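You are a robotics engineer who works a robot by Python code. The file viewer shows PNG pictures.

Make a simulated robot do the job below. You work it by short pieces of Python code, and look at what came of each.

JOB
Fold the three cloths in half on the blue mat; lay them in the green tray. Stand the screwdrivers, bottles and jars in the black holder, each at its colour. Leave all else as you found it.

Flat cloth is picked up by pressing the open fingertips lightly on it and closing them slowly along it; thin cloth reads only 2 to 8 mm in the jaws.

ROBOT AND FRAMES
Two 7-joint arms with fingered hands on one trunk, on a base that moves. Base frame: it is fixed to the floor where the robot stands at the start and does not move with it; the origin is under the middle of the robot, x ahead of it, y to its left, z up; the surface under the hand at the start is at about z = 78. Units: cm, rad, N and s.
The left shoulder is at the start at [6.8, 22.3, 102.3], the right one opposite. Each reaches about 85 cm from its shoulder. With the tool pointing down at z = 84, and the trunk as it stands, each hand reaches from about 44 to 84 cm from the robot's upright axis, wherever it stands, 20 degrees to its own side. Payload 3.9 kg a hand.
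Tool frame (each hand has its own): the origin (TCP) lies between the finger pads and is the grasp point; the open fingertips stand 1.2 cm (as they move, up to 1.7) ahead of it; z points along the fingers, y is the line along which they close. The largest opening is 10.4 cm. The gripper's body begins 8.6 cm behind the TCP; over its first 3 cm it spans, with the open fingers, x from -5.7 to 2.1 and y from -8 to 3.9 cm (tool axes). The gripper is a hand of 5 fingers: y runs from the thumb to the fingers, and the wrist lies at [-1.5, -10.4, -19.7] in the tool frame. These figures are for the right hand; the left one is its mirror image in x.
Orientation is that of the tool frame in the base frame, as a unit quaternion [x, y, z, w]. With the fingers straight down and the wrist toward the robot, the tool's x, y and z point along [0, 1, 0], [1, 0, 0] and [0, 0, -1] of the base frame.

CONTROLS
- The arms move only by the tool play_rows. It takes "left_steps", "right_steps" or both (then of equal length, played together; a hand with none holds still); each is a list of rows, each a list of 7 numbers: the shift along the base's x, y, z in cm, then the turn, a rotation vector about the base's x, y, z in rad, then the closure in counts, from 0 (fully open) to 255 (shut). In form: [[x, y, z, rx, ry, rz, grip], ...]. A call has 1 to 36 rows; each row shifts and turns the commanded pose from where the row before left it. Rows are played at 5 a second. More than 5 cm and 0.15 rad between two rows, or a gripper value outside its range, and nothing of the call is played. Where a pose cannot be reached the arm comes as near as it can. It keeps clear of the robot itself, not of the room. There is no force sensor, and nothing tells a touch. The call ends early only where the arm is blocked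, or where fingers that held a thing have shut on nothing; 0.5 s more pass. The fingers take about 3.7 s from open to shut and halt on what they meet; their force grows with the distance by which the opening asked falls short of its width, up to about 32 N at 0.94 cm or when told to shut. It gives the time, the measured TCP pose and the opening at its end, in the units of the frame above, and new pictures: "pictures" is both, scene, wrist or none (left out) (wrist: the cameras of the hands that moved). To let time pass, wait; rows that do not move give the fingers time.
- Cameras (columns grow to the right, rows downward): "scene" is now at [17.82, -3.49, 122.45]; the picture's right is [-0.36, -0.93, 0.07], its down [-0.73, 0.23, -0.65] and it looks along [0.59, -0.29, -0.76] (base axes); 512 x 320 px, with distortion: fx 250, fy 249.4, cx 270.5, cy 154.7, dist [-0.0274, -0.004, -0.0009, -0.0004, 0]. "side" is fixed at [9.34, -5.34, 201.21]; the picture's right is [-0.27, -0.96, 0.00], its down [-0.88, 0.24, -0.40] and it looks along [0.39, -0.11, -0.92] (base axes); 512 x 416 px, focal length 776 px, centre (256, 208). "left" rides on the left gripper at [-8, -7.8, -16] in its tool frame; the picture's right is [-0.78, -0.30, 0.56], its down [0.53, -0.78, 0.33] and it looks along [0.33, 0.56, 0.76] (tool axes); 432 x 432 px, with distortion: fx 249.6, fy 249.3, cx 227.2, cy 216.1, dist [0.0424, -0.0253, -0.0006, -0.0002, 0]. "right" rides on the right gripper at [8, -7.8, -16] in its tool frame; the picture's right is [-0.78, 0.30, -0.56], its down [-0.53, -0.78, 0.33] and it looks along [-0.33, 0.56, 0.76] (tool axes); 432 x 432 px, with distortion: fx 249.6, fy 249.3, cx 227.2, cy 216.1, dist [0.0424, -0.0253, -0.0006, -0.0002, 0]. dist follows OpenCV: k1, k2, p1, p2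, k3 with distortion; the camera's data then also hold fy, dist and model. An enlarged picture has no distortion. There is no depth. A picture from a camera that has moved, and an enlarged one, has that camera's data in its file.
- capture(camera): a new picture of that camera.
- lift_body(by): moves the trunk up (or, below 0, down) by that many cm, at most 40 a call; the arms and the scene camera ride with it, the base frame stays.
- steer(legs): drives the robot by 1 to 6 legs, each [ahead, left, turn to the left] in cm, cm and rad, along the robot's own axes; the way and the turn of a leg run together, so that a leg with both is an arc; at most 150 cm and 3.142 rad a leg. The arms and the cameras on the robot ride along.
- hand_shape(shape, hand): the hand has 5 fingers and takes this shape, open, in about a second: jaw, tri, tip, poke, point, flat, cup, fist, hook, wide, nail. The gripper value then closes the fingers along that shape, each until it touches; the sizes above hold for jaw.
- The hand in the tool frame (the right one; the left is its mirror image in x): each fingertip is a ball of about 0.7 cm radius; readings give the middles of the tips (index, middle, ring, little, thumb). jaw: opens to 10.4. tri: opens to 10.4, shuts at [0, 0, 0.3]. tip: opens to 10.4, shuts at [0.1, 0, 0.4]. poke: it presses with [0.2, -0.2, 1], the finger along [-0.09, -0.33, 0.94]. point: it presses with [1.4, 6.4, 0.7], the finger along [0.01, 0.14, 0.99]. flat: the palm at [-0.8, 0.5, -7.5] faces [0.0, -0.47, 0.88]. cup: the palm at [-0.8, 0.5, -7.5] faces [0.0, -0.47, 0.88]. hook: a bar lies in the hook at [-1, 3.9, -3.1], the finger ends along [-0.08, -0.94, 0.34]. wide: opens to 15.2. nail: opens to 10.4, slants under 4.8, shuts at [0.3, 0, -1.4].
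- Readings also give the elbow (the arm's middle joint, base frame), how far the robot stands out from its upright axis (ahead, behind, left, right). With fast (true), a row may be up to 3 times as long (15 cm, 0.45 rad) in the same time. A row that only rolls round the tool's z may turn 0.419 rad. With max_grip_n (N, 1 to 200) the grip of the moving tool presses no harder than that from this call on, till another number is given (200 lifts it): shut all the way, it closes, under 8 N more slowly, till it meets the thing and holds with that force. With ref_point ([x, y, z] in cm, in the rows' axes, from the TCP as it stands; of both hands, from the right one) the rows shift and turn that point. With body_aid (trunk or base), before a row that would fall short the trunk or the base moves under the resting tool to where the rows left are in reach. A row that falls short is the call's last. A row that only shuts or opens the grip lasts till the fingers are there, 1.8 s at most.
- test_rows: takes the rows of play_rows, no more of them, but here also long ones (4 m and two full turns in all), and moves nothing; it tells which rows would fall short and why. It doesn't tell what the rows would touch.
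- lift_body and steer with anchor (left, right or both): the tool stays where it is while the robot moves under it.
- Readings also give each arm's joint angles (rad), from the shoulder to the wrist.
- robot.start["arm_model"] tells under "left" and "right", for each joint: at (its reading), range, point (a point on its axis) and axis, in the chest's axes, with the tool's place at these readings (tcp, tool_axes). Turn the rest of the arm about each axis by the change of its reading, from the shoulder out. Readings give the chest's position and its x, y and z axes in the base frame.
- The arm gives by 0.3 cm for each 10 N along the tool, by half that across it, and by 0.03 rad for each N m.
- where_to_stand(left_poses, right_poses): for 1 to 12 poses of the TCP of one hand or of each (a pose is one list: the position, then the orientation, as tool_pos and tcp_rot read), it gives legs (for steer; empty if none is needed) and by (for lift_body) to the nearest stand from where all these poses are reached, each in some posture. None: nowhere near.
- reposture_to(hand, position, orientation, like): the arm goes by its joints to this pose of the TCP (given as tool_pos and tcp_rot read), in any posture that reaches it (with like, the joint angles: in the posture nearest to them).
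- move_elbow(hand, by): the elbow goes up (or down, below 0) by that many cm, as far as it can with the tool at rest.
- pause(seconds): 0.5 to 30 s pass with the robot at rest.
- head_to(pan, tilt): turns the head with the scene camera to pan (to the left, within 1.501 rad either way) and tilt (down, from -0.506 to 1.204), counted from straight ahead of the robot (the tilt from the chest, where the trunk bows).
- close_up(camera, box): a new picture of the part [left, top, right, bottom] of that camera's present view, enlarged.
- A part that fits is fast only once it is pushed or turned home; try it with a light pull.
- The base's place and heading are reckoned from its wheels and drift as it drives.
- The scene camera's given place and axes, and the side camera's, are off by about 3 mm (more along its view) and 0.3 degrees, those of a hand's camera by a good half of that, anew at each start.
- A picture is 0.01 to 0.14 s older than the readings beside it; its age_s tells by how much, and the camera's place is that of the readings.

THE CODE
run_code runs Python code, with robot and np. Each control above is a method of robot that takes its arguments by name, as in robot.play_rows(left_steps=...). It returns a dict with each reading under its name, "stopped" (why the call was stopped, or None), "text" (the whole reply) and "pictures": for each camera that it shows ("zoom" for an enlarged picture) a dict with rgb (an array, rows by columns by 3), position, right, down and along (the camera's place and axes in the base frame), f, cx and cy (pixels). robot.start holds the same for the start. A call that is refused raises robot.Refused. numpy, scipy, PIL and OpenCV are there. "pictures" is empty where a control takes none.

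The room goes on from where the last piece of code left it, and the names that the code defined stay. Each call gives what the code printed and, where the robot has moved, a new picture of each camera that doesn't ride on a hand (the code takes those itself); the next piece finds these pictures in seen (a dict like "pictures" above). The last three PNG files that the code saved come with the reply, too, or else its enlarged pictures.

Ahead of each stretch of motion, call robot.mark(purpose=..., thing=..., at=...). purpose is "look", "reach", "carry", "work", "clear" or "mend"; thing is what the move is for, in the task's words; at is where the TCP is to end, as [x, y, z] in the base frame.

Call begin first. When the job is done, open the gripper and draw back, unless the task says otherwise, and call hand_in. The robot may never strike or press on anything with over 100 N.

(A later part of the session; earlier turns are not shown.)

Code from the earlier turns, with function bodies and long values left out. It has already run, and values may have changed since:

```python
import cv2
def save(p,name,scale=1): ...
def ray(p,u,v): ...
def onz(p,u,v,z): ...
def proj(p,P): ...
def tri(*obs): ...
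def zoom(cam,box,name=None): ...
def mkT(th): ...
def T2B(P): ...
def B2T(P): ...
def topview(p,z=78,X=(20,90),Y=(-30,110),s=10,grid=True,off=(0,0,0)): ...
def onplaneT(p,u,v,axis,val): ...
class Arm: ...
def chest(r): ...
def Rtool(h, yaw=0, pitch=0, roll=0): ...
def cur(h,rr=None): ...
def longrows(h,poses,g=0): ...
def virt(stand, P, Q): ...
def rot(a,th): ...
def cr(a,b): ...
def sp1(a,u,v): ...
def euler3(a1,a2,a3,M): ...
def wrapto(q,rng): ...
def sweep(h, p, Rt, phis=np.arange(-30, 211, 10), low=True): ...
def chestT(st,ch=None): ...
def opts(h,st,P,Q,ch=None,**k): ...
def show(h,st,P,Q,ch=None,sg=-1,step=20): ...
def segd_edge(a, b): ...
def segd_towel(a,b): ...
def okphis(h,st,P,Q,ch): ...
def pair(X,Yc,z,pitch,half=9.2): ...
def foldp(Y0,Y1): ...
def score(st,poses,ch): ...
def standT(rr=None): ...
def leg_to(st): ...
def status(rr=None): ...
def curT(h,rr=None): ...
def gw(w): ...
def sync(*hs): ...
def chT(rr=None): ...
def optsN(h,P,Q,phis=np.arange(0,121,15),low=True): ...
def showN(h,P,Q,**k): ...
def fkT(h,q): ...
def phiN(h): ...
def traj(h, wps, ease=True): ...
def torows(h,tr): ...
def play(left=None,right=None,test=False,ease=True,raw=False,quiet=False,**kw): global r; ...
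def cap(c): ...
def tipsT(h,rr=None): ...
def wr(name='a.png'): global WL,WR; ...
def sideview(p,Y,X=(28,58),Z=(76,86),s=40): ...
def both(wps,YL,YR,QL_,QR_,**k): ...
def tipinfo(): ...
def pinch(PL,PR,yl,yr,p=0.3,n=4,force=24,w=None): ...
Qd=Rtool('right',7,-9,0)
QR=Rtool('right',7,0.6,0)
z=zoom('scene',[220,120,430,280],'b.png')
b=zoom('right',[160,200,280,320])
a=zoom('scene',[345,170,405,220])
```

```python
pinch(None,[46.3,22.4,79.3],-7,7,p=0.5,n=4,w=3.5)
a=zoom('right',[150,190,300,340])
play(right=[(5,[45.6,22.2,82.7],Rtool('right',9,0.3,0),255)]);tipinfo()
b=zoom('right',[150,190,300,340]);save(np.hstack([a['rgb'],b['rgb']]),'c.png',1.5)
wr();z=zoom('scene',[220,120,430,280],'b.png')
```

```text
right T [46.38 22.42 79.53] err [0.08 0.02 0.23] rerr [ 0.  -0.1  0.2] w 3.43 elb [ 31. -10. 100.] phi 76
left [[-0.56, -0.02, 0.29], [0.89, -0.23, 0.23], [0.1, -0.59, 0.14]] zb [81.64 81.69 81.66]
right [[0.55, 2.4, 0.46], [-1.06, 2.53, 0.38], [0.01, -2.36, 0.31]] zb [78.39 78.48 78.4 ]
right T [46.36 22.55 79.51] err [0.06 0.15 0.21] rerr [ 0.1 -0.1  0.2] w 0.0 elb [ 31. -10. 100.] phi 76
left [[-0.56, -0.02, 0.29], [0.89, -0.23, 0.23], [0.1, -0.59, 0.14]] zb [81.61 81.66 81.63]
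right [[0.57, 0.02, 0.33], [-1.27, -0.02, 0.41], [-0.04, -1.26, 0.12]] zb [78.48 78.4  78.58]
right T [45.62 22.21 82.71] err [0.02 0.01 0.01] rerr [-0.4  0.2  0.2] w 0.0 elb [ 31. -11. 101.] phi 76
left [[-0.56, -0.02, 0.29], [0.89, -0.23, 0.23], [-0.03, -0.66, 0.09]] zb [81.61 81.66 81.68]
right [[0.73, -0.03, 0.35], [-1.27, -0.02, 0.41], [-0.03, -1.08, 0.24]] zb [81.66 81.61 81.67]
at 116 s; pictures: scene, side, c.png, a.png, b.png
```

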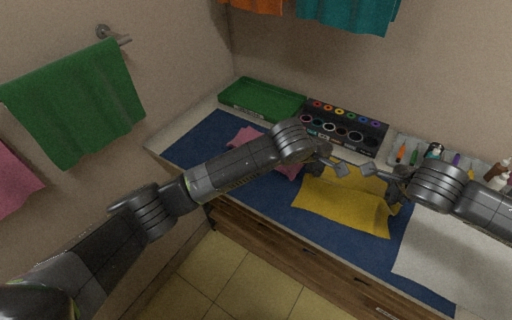

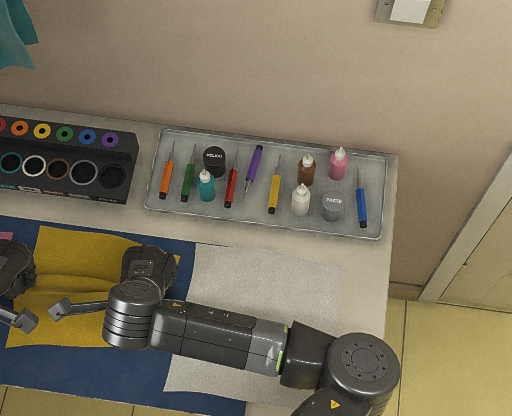

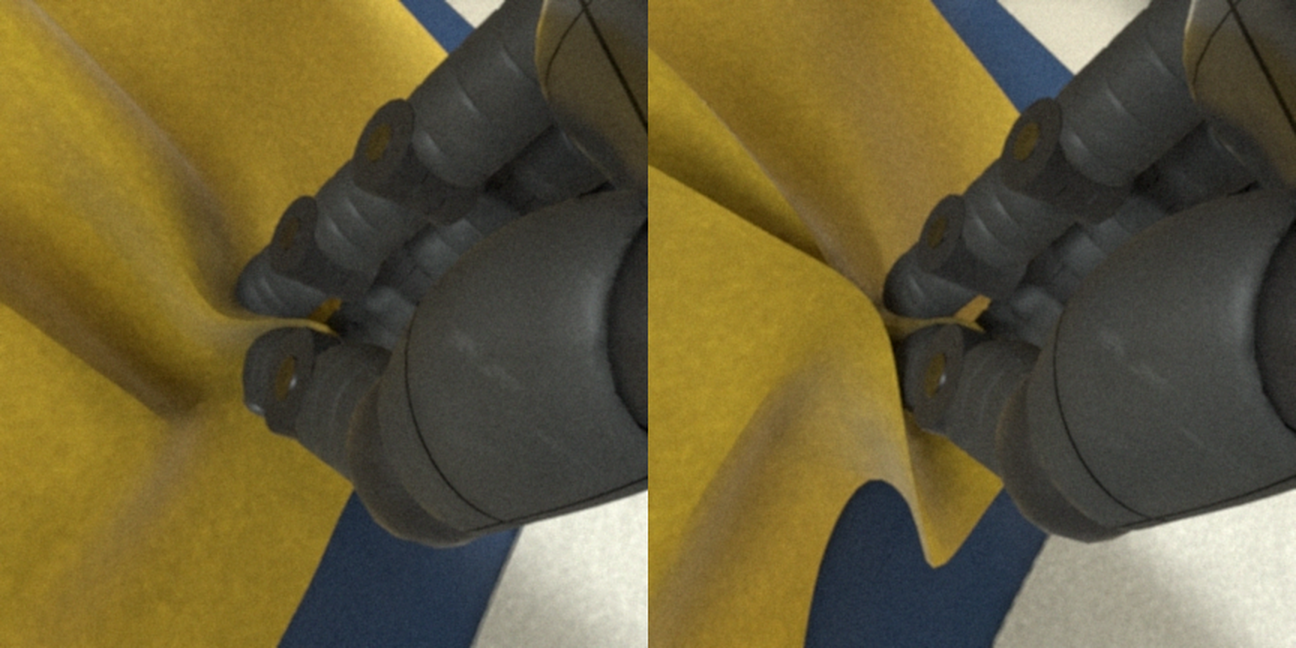

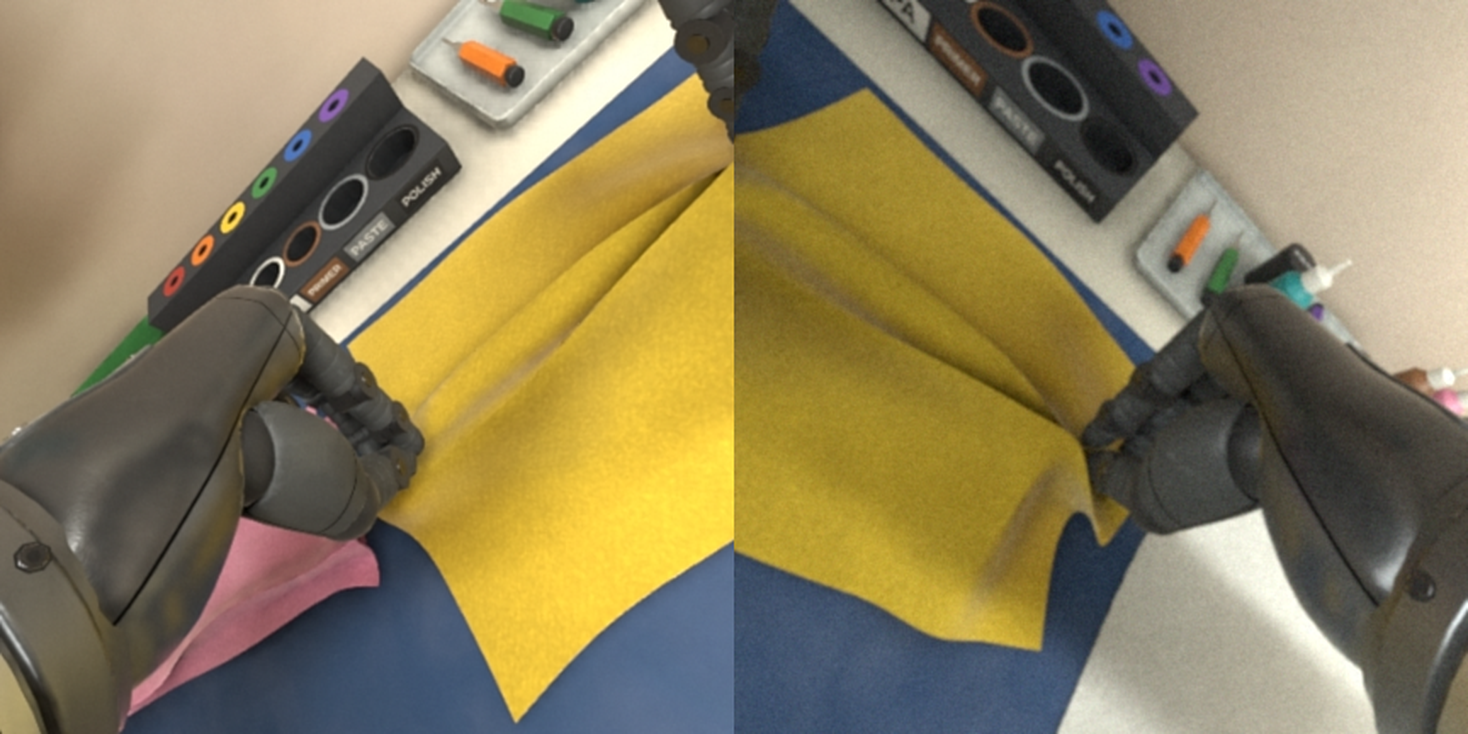

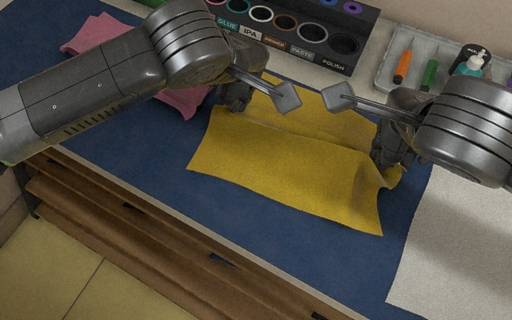

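```python
robot.mark(purpose="work",thing="yellow cloth",at=list(T2B([44.5,41.5,80.3])))
sync()
QL=Rtool('left',-9,12,0);QR=Rtool('right',9,12,0)
play(left=[(7,[48,41.2,89.0],None,255),(7,[56.5,41.5,92.8],QL,255),(3,None,None,255)],right=[(7,[48.6,22.4,89.0],None,255),(7,[56.5,22.6,92.8],QR,255),(3,None,None,255)])
wr();z=zoom('scene',[260,90,440,210],'b.png');a=zoom('side',[20,170,200,300],'c.png')
```

```text
left T [56.55 41.49 92.82] err [ 0.05 -0.01  0.02] rerr [-0.  -0.2 -0. ] w 0.0 elb [ 16.  57. 101.] phi 50
right T [56.5  22.55 92.78] err [ 0.   -0.05 -0.02] rerr [-0.1 -0.1  0. ] w 0.0 elb [ 33.  -9. 105.] phi 74
at 121 s; pictures: scene, side, a.png, b.png, c.png
```

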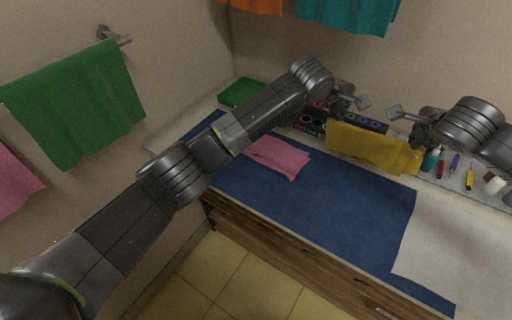

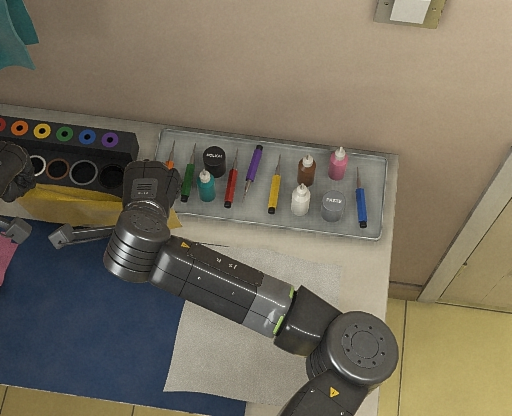

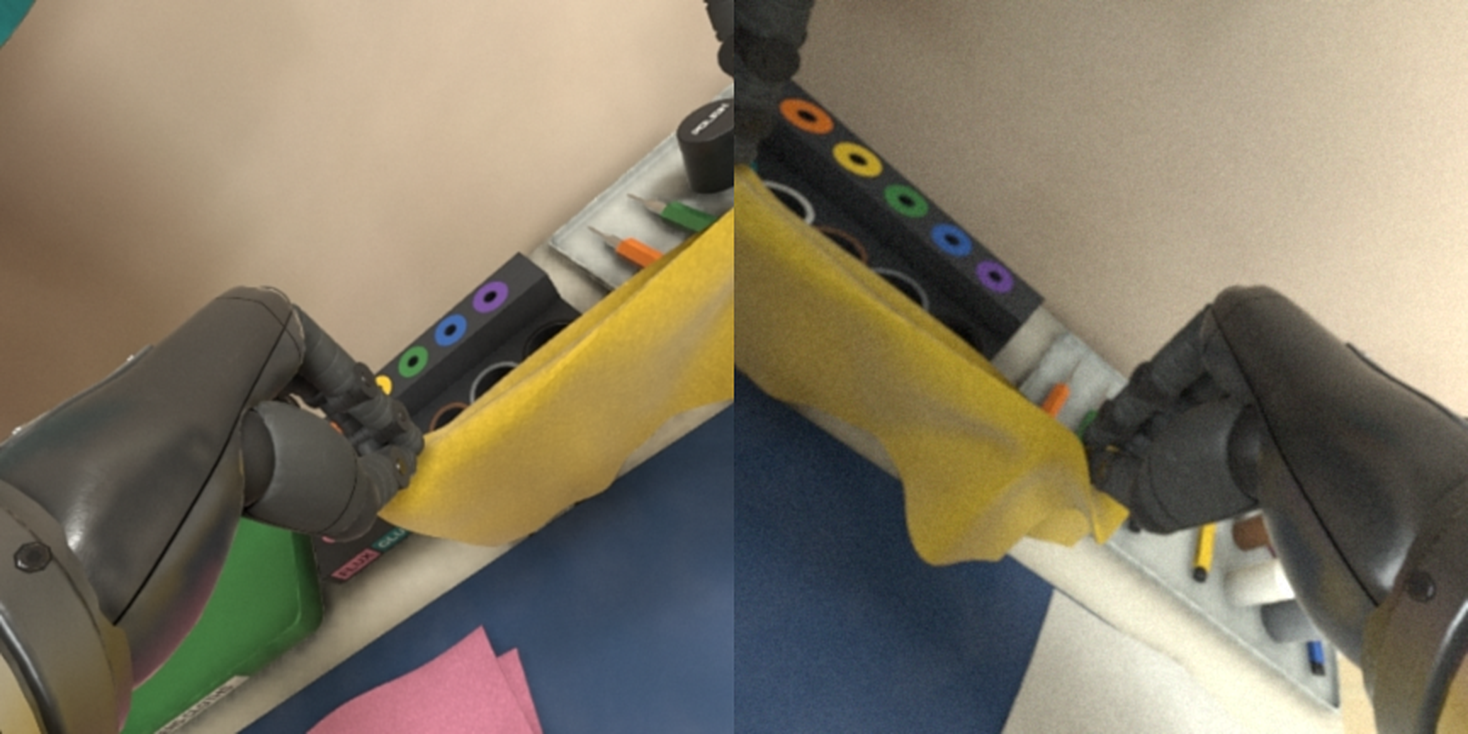

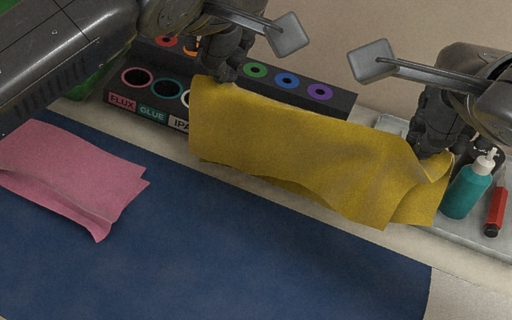

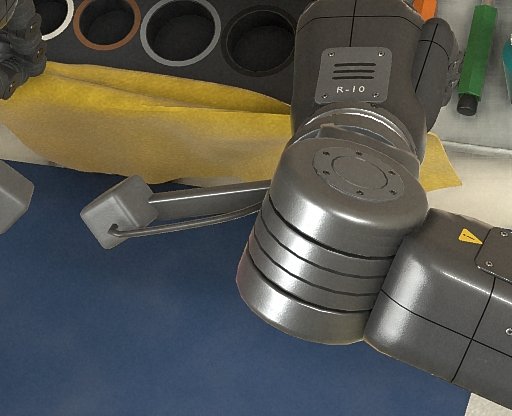

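```python
a=zoom('right',[90,210,260,350]);b=zoom('scene',[375,120,435,180]);save(a,'a.png',1.7);save(b,'b.png',2)
def frontview(p,X,Y=(14,50),Z=(76,97),s=30):
    ys=np.arange(Y[1],Y[0],-1/s);zs=np.arange(Z[1],Z[0],-1/s);ZZ,YY=np.meshgrid(zs,ys,indexing='ij')
    P=T2B(np.stack([np.full(YY.size,X),YY.ravel(),ZZ.ravel()],1));uv=proj(p,P).reshape(len(zs),len(ys),2).astype(np.float32)
    im=np.ascontiguousarray(cv2.remap(p['rgb'],uv[...,0],uv[...,1],cv2.INTER_CUBIC));ov=im.copy()
    for y in range(int(np.ceil(Y[0]/2)*2),int(Y[1])+1,2):
        c=int((Y[1]-y)*s);cv2.line(ov,(c,0),(c,im.shape[0]),(0,255,255),1);[cv2.putText(i_,str(y),(c+2,12),0,0.45,(255,255,0),1) for i_ in(im,ov)]
    for z_ in range(int(np.ceil(Z[0]/2)*2),int(Z[1])+1,2):
        c=int((Z[1]-z_)*s);cv2.line(ov,(0,c),(im.shape[1],c),(0,255,255),1);[cv2.putText(i_,str(z_),(2,c-2),0,0.45,(255,255,0),1) for i_ in(im,ov)]
    return cv2.addWeighted(im,0.75,ov,0.25,0)
save(frontview(z,56.3),'c.png')
```

```text
at 121 s; pictures: a.png, b.png, c.png
```

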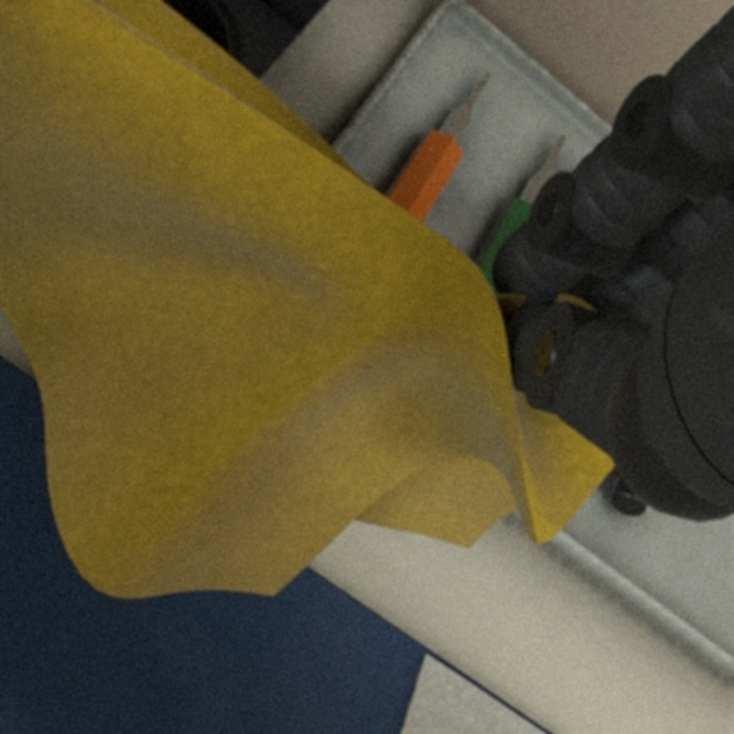

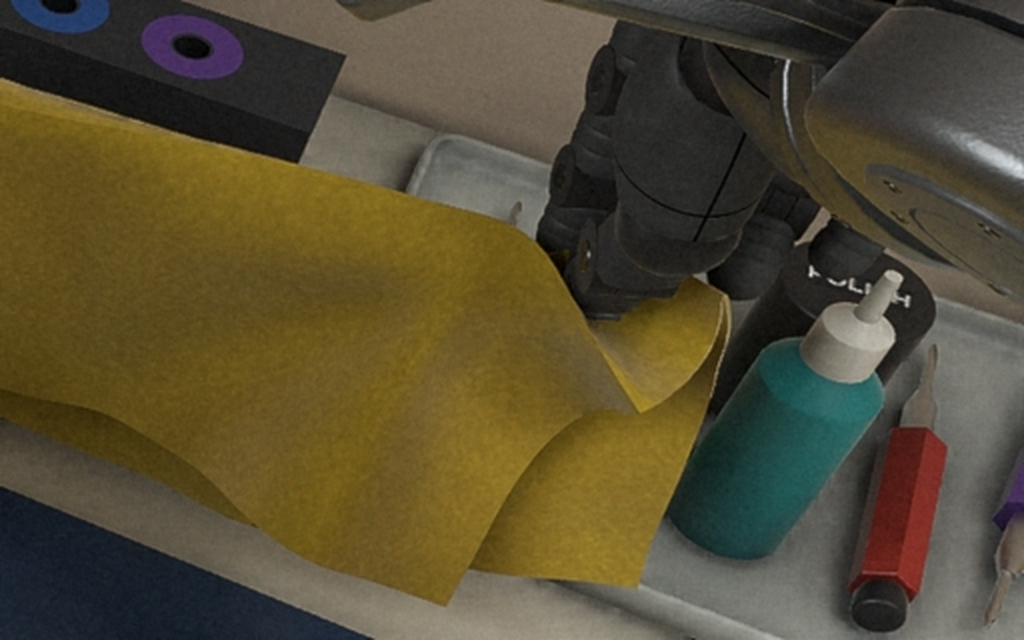

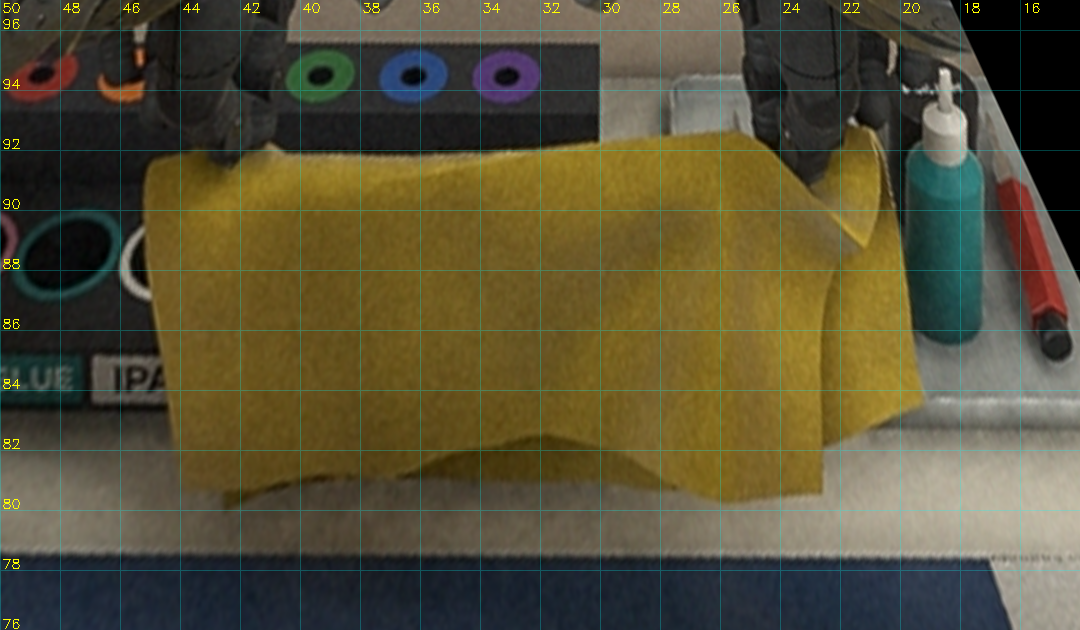

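```python
QL2=Rtool('left',-9,15,0);QR2=Rtool('right',9,15,0)
both([(3,55.6,90.9,255),(2,53.6,88.6,255),(9,44.2,80.3,255)],41.0,22.0,QL2,QR2)
robot.mark(purpose="clear",thing="yellow cloth",at=list(T2B([40,41,86])))
both([(4,43.6,80.4,gw(2.2)),(4,41.0,80.6,gw(2.2)),(5,40,87,gw(4.6))],41.0,22.0,QL2,QR2)
wr();z=zoom('scene',[240,110,430,240],'b.png')
save(np.hstack([topview(z,z=78.5,X=(27,62),Y=(14,48),s=15),topview(WL,z=78.5,X=(27,62),Y=(14,48),s=15),topview(WR,z=78.5,X=(27,62),Y=(14,48),s=15)]),'c.png')
```

```text
left T [44.12 40.97 80.36] err [-0.08 -0.03  0.06] rerr [-0.3 -0.  -0. ] w 0.0 elb [ 5. 62. 90.] phi 50
right T [44.22 22.01 80.39] err [0.02 0.01 0.09] rerr [ 0.3 -0.3 -0.1] w 0.0 elb [ 29. -12.  98.] phi 78
left T [39.93 40.97 87.09] err [-0.07 -0.03  0.09] rerr [-0.2  0.1 -0. ] w 4.42 elb [ 5. 64. 92.] phi 50
right T [40.02 21.95 87.06] err [ 0.02 -0.05  0.06] rerr [ 0.2 -0.2  0. ] w 4.42 elb [ 30. -12. 100.] phi 74
at 128 s; pictures: scene, side, a.png, b.png, c.png
```

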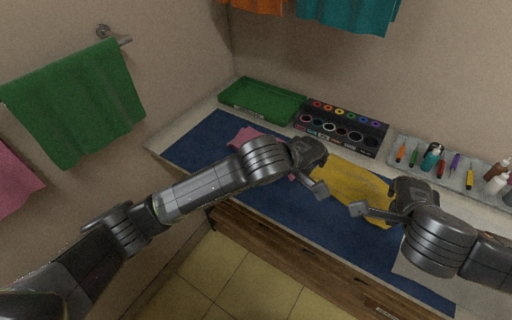

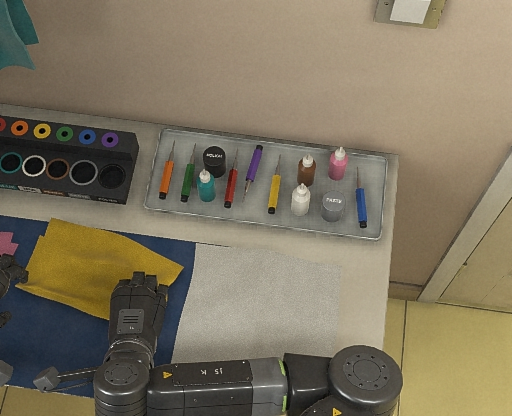

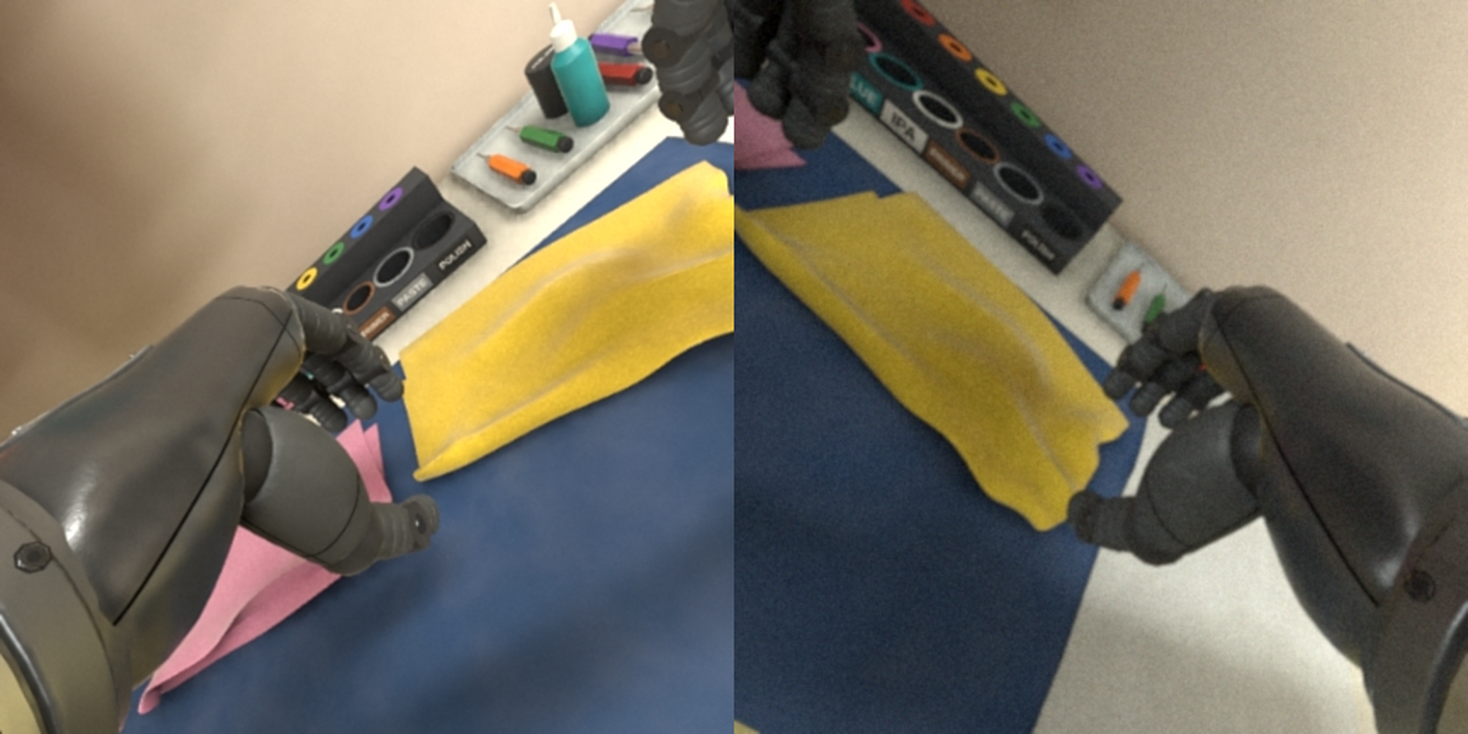

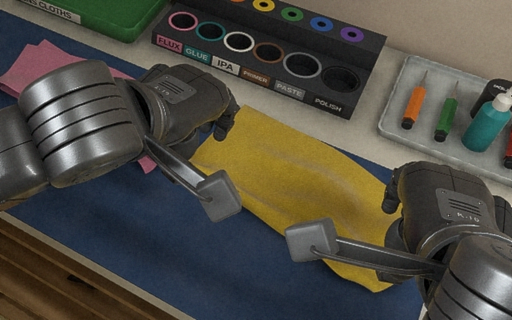

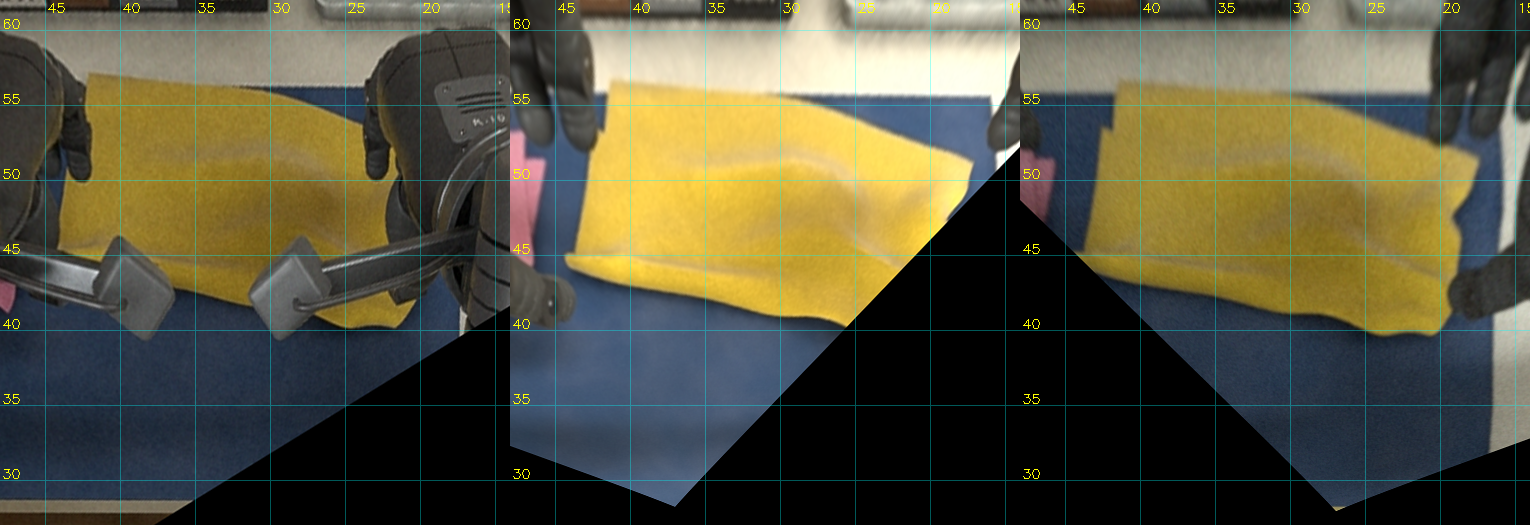

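```python
robot.mark(purpose="reach",thing="white cloth",at=list(T2B([42.6,13.7,79.25])))
r=robot.steer(legs=[leg_to((-8,0,standT()[2]))]);status();sync()
QL=Rtool('left',-7,0.5,0);QR=Rtool('right',7,0.5,0)
play(left=[(6,[42.6,13.7,83.5],QL,gw(4.9))],right=[(6,[42.1,-6.0,83.5],QR,gw(4.9))])
wr();z=zoom('scene',[220,120,430,280],'b.png')
def enh(im):
    g=im.astype(float);m=np.percentile(g[g.sum(2)>250],[10,90]);return np.clip((g-m[0])/(m[1]-m[0])*160+60,0,255).astype(np.uint8)
save(np.hstack([enh(topview(p,z=78.3,X=(27,62),Y=(-13,21),s=15)) for p in(z,WL,WR)]),'c.png')
```

```text
t 129.8 stop None stand [-7.22 -0.89 23.33] chest [ -7.8   -1.32 113.52]
left T [39.28 15.89 87.1 ] w 4.46 elb [ 4. 39. 92.] q [ 0.85  0.36 -0.98  1.95  0.39 -1.26  0.62]
right T [39.32 -3.11 87.02] w 4.46 elb [ 30. -37. 100.] q [ 0.92  0.92 -1.22  2.43  0.19 -1.72  1.5 ]
left T [42.68 13.67 83.44] err [ 0.08 -0.03 -0.06] rerr [ 0.   0.1 -0. ] w 4.79 elb [10. 34. 94.] phi 50
right T [42.11 -5.96 83.54] err [0.01 0.04 0.04] rerr [-0.2 -0.2 -0.1] w 4.82 elb [ 29. -39. 101.] phi 76
at 132 s; pictures: scene, side, a.png, b.png, c.png
```

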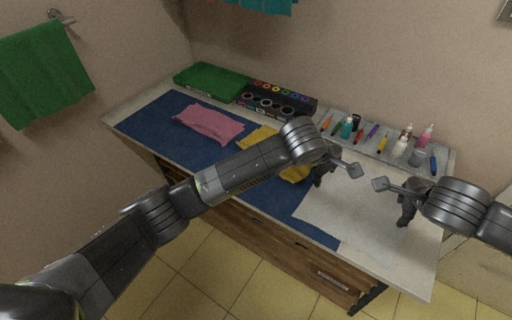

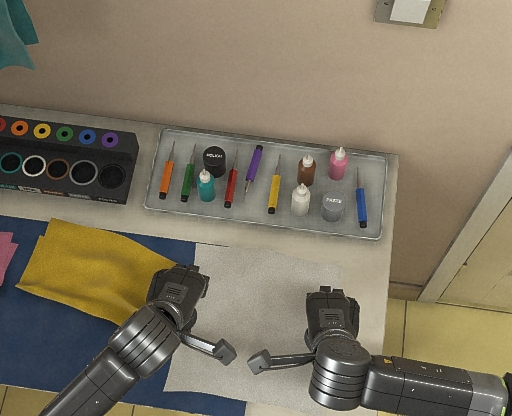

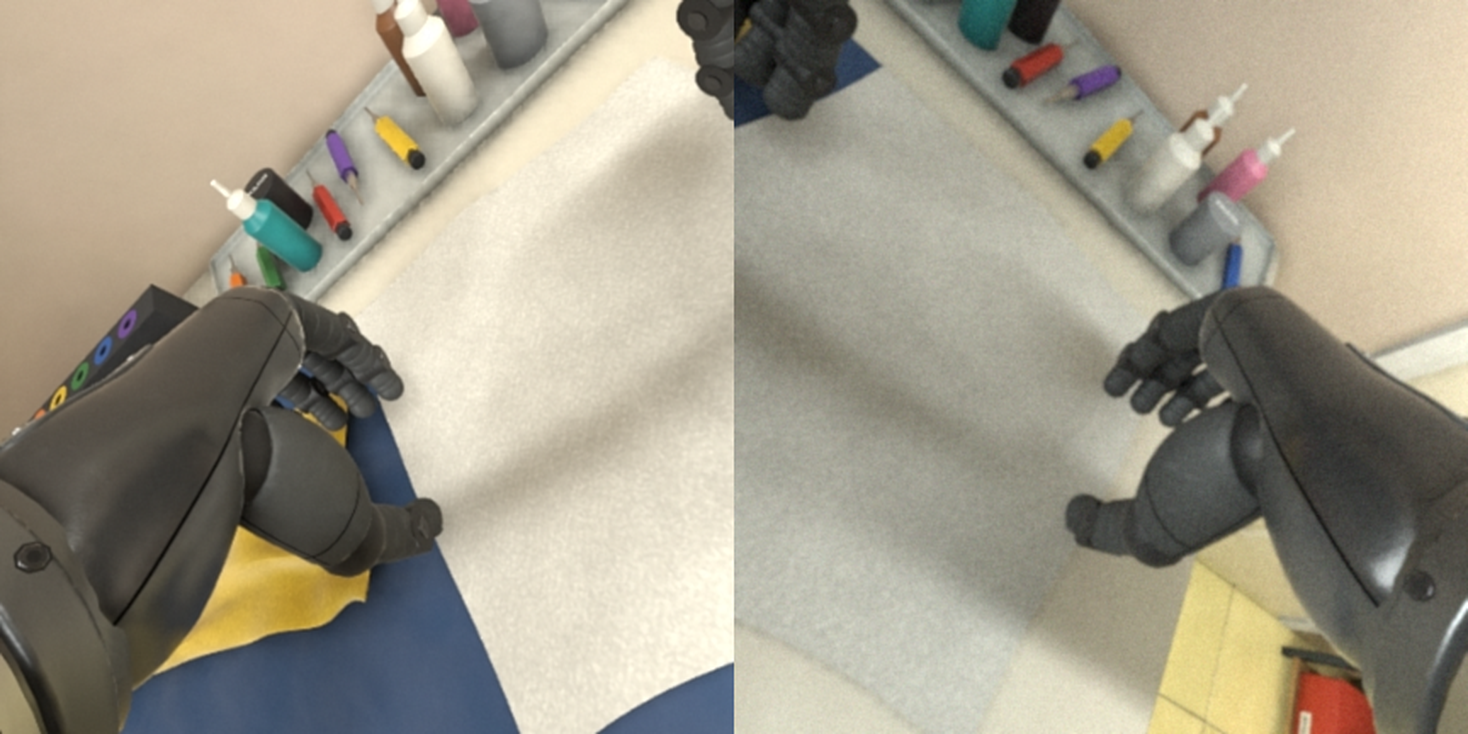

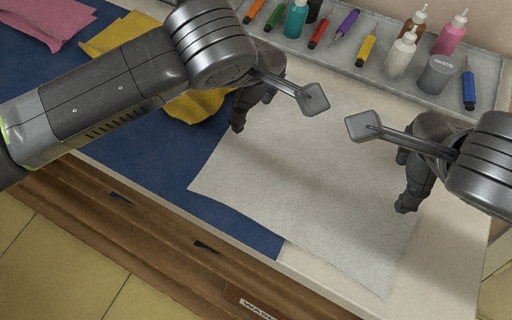

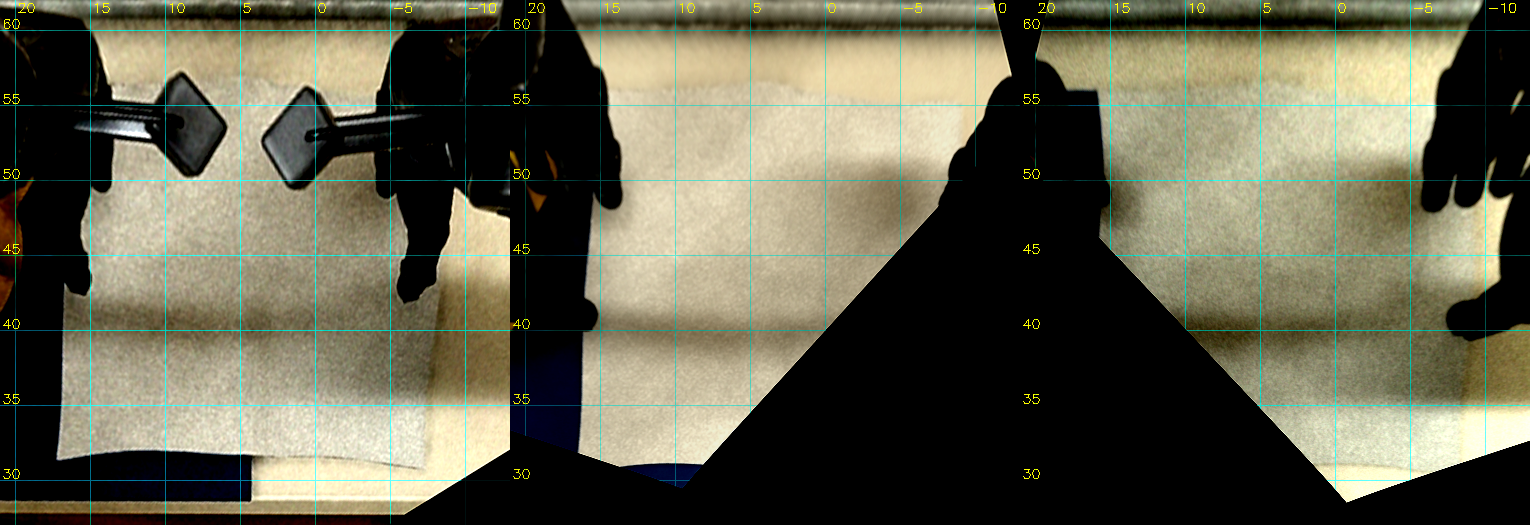

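```python
robot.mark(purpose="work",thing="white cloth",at=list(T2B([42.45,13.3,79.3])))
PL=np.array([42.45,13.3,79.3]);PR=np.array([41.9,-6.5,79.05])
play(left=[(3,PL+[0,0,1.2],QL,gw(4.95)),(2,PL,QL,None)],right=[(3,PR+[0,0,1.3],QR,gw(4.95)),(2,PR,QR,None)]);tipinfo()
```

```text
left T [42.52 13.31 79.57] err [0.07 0.01 0.27] rerr [-0.  -0.2 -0. ] w 4.88 elb [ 8. 34. 92.] phi 48
right T [41.86 -6.44 79.26] err [-0.04  0.06  0.21] rerr [-0.1 -0.1 -0.1] w 4.88 elb [ 28. -39. 100.] phi 78
left [[-0.59, 3.12, 0.35], [1.07, 3.03, 0.43], [0.07, -3.28, 0.3]] zb [78.56 78.48 78.43]
right [[0.6, 3.11, 0.47], [-1.08, 3.14, 0.35], [-0.2, -3.32, 0.32]] zb [78.12 78.25 78.11]
at 133 s; pictures: scene, side
```

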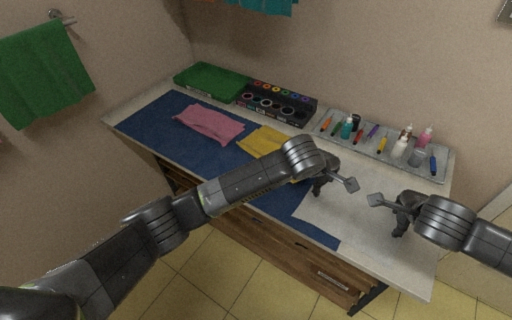

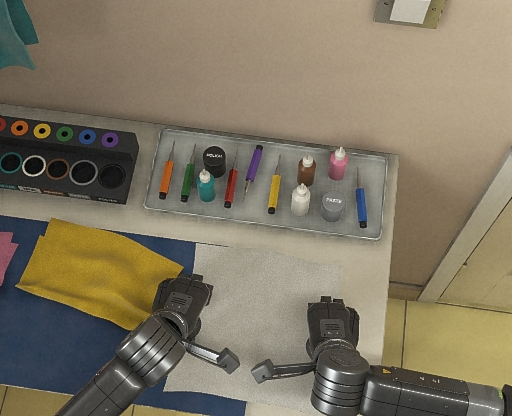

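```python
play(left=[(1,None,None,255),(2,None,None,255)],right=[(1,None,None,255),(2,None,None,255)],ease=False,max_grip_n=24);tipinfo()
if r['stopped']: sync()
def pinchview(name='a.png'):
    a=zoom('left',[170,190,320,340]);b=zoom('right',[150,190,300,340]);save(np.hstack([a['rgb'],b['rgb']]),name,1.7)
pinchview();z=zoom('scene',[280,130,470,280],'b.png')
```

```text
STOPPED stopped in row 3 (left hand): the held thing left the tool; the commanded pose is now the measured one
left T [42.49 13.21 79.59] err [ 0.04 -0.09  0.29] rerr [ 0.  -0.3 -0.2] w 0.0 elb [ 8. 34. 92.] phi 48
right T [41.89 -6.41 79.32] err [-0.01  0.09  0.27] rerr [-0.2 -0.2 -0.1] w 0.0 elb [ 28. -39. 100.] phi 78
left [[-0.59, 0.1, 0.36], [1.08, 1.64, 0.33], [0.41, -0.47, 0.36]] zb [78.53 78.58 78.42]
right [[0.73, 0.32, 0.37], [-1.32, -0.11, 0.42], [0.03, -0.91, 0.36]] zb [78.25 78.2  78.15]
at 137 s; pictures: scene, side, a.png, b.png
```

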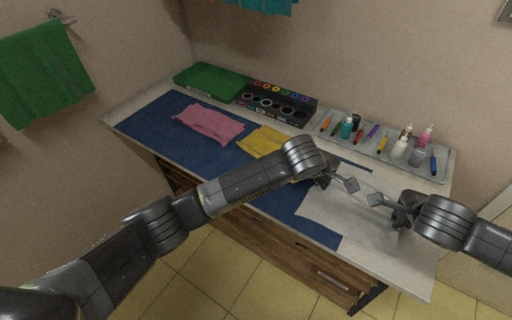

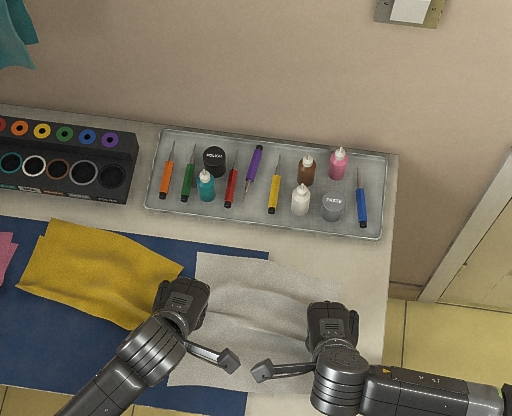

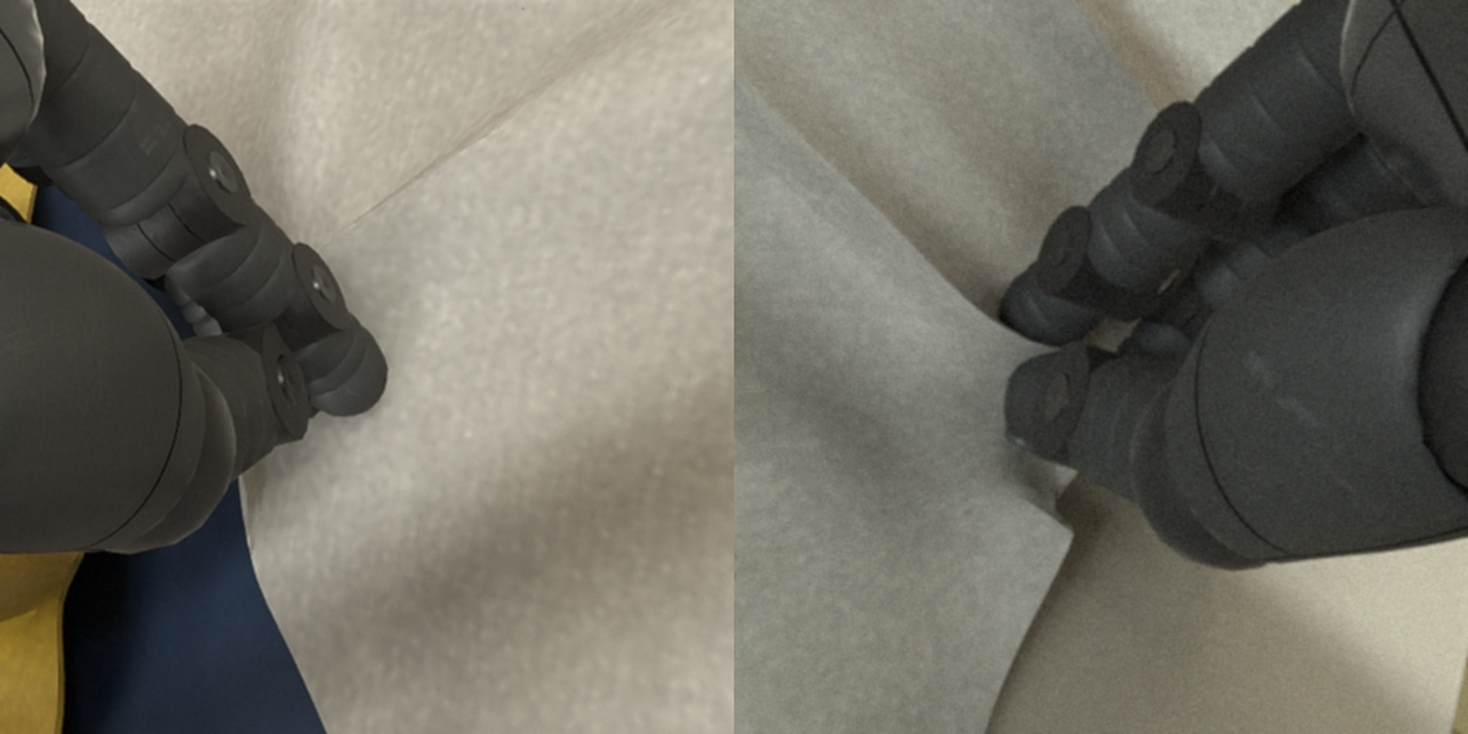

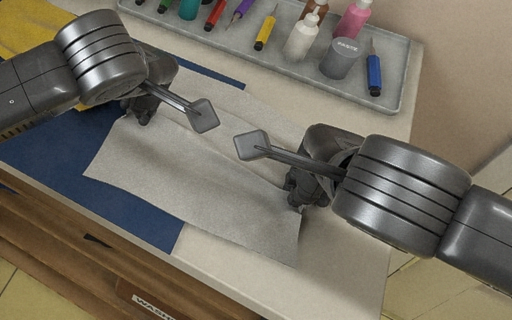

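```python
play(left=[(3,[42.5,13.2,79.9],None,255),(4,[42.5,13.2,82.6],None,255)],right=[(3,[41.9,-6.4,79.6],None,255),(4,[42.1,-6.4,82.6],None,255)]);tipinfo()
if r['stopped']: sync()
wr();z=zoom('scene',[280,130,470,280],'b.png');a=zoom('side',[150,235,360,410],'c.png')
```

```text
left T [42.58 13.16 82.53] err [ 0.08 -0.04 -0.07] rerr [-0.   0.2 -0. ] w 0.0 elb [ 9. 34. 93.] phi 48
right T [42.18 -6.41 82.53] err [ 0.08 -0.01 -0.07] rerr [0. 0. 0.] w 0.0 elb [ 28. -39. 101.] phi 76
left [[-0.51, -0.57, 0.05], [1.25, 1.46, 0.38], [0.55, 0.48, 0.08]] zb [81.77 81.47 81.66]
right [[0.78, 0.3, 0.36], [-1.32, -0.11, 0.42], [0.08, -0.87, 0.4]] zb [81.47 81.41 81.32]
at 139 s; pictures: scene, side, a.png, b.png, c.png
```

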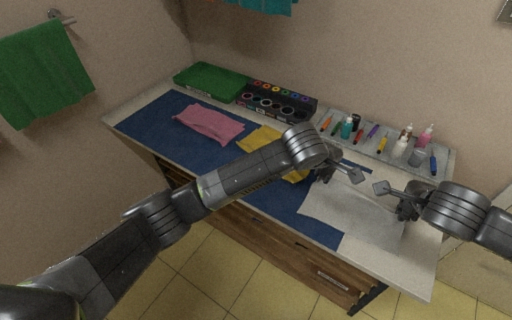

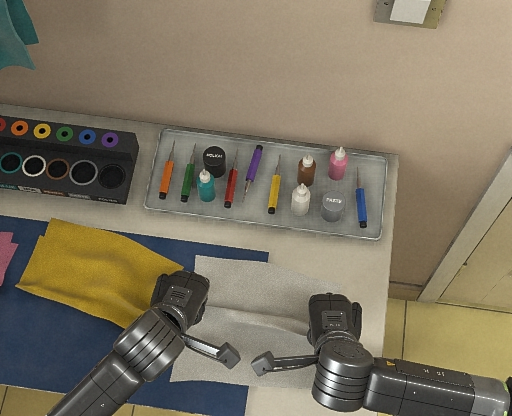

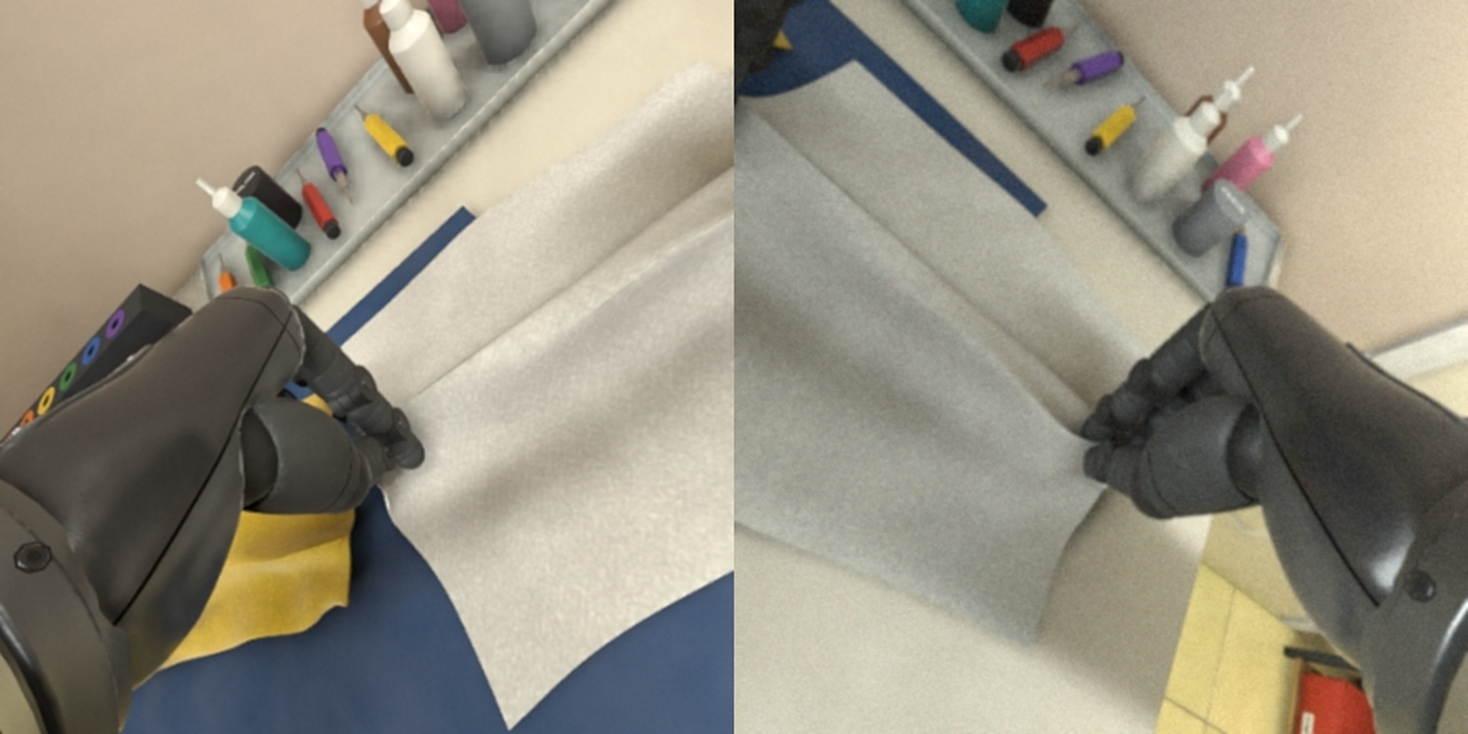

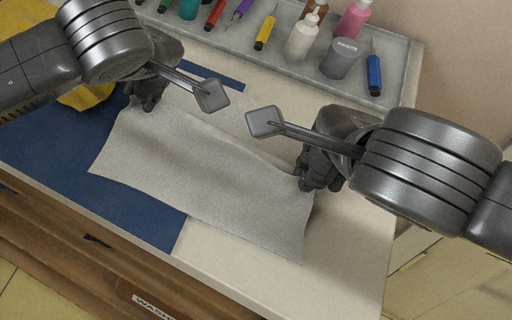

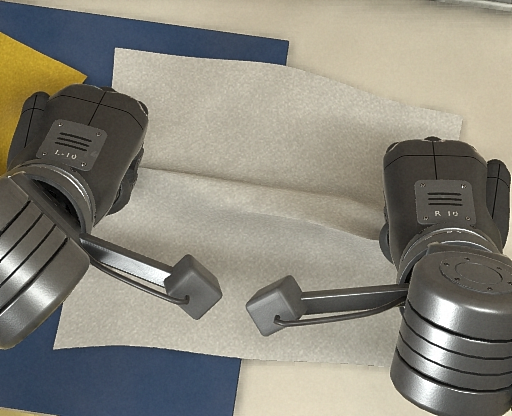

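```python
robot.mark(purpose="work",thing="white cloth",at=list(T2B([30.3,26.3,80.2])))
sync()
QL=Rtool('left',-7,10,0);QR=Rtool('right',7,10,0)
play(left=[(7,[42.5,14.5,90.5],None,255),(7,[42.3,26.1,92.8],QL,255),(2,None,None,255)],right=[(7,[42.2,-5.1,90.5],None,255),(7,[42.3,6.5,92.8],QR,255),(2,None,None,255)])
wr();z=zoom('scene',[220,110,420,250],'b.png');save(frontview(z,42.3,Y=(0,34)),'c.png')
QL2=Rtool('left',-7,14,0);QR2=Rtool('right',7,14,0)
both([(3,41.4,90.9,255),(2,39.4,88.6,255),(9,30.3,80.2,255)],26.1,6.5,QL2,QR2,test=True)
```

```text
left T [42.23 26.18 92.72] err [-0.07  0.08 -0.08] rerr [-0.1  0.3 -0.1] w 0.0 elb [ 5. 42. 96.] phi 48
right T [42.22  6.54 92.79] err [-0.08  0.04 -0.01] rerr [ 0.3  0.2 -0.1] w 0.0 elb [ 35. -25. 102.] phi 70
TEST ok
at 144 s; pictures: scene, side, a.png, b.png, c.png
```

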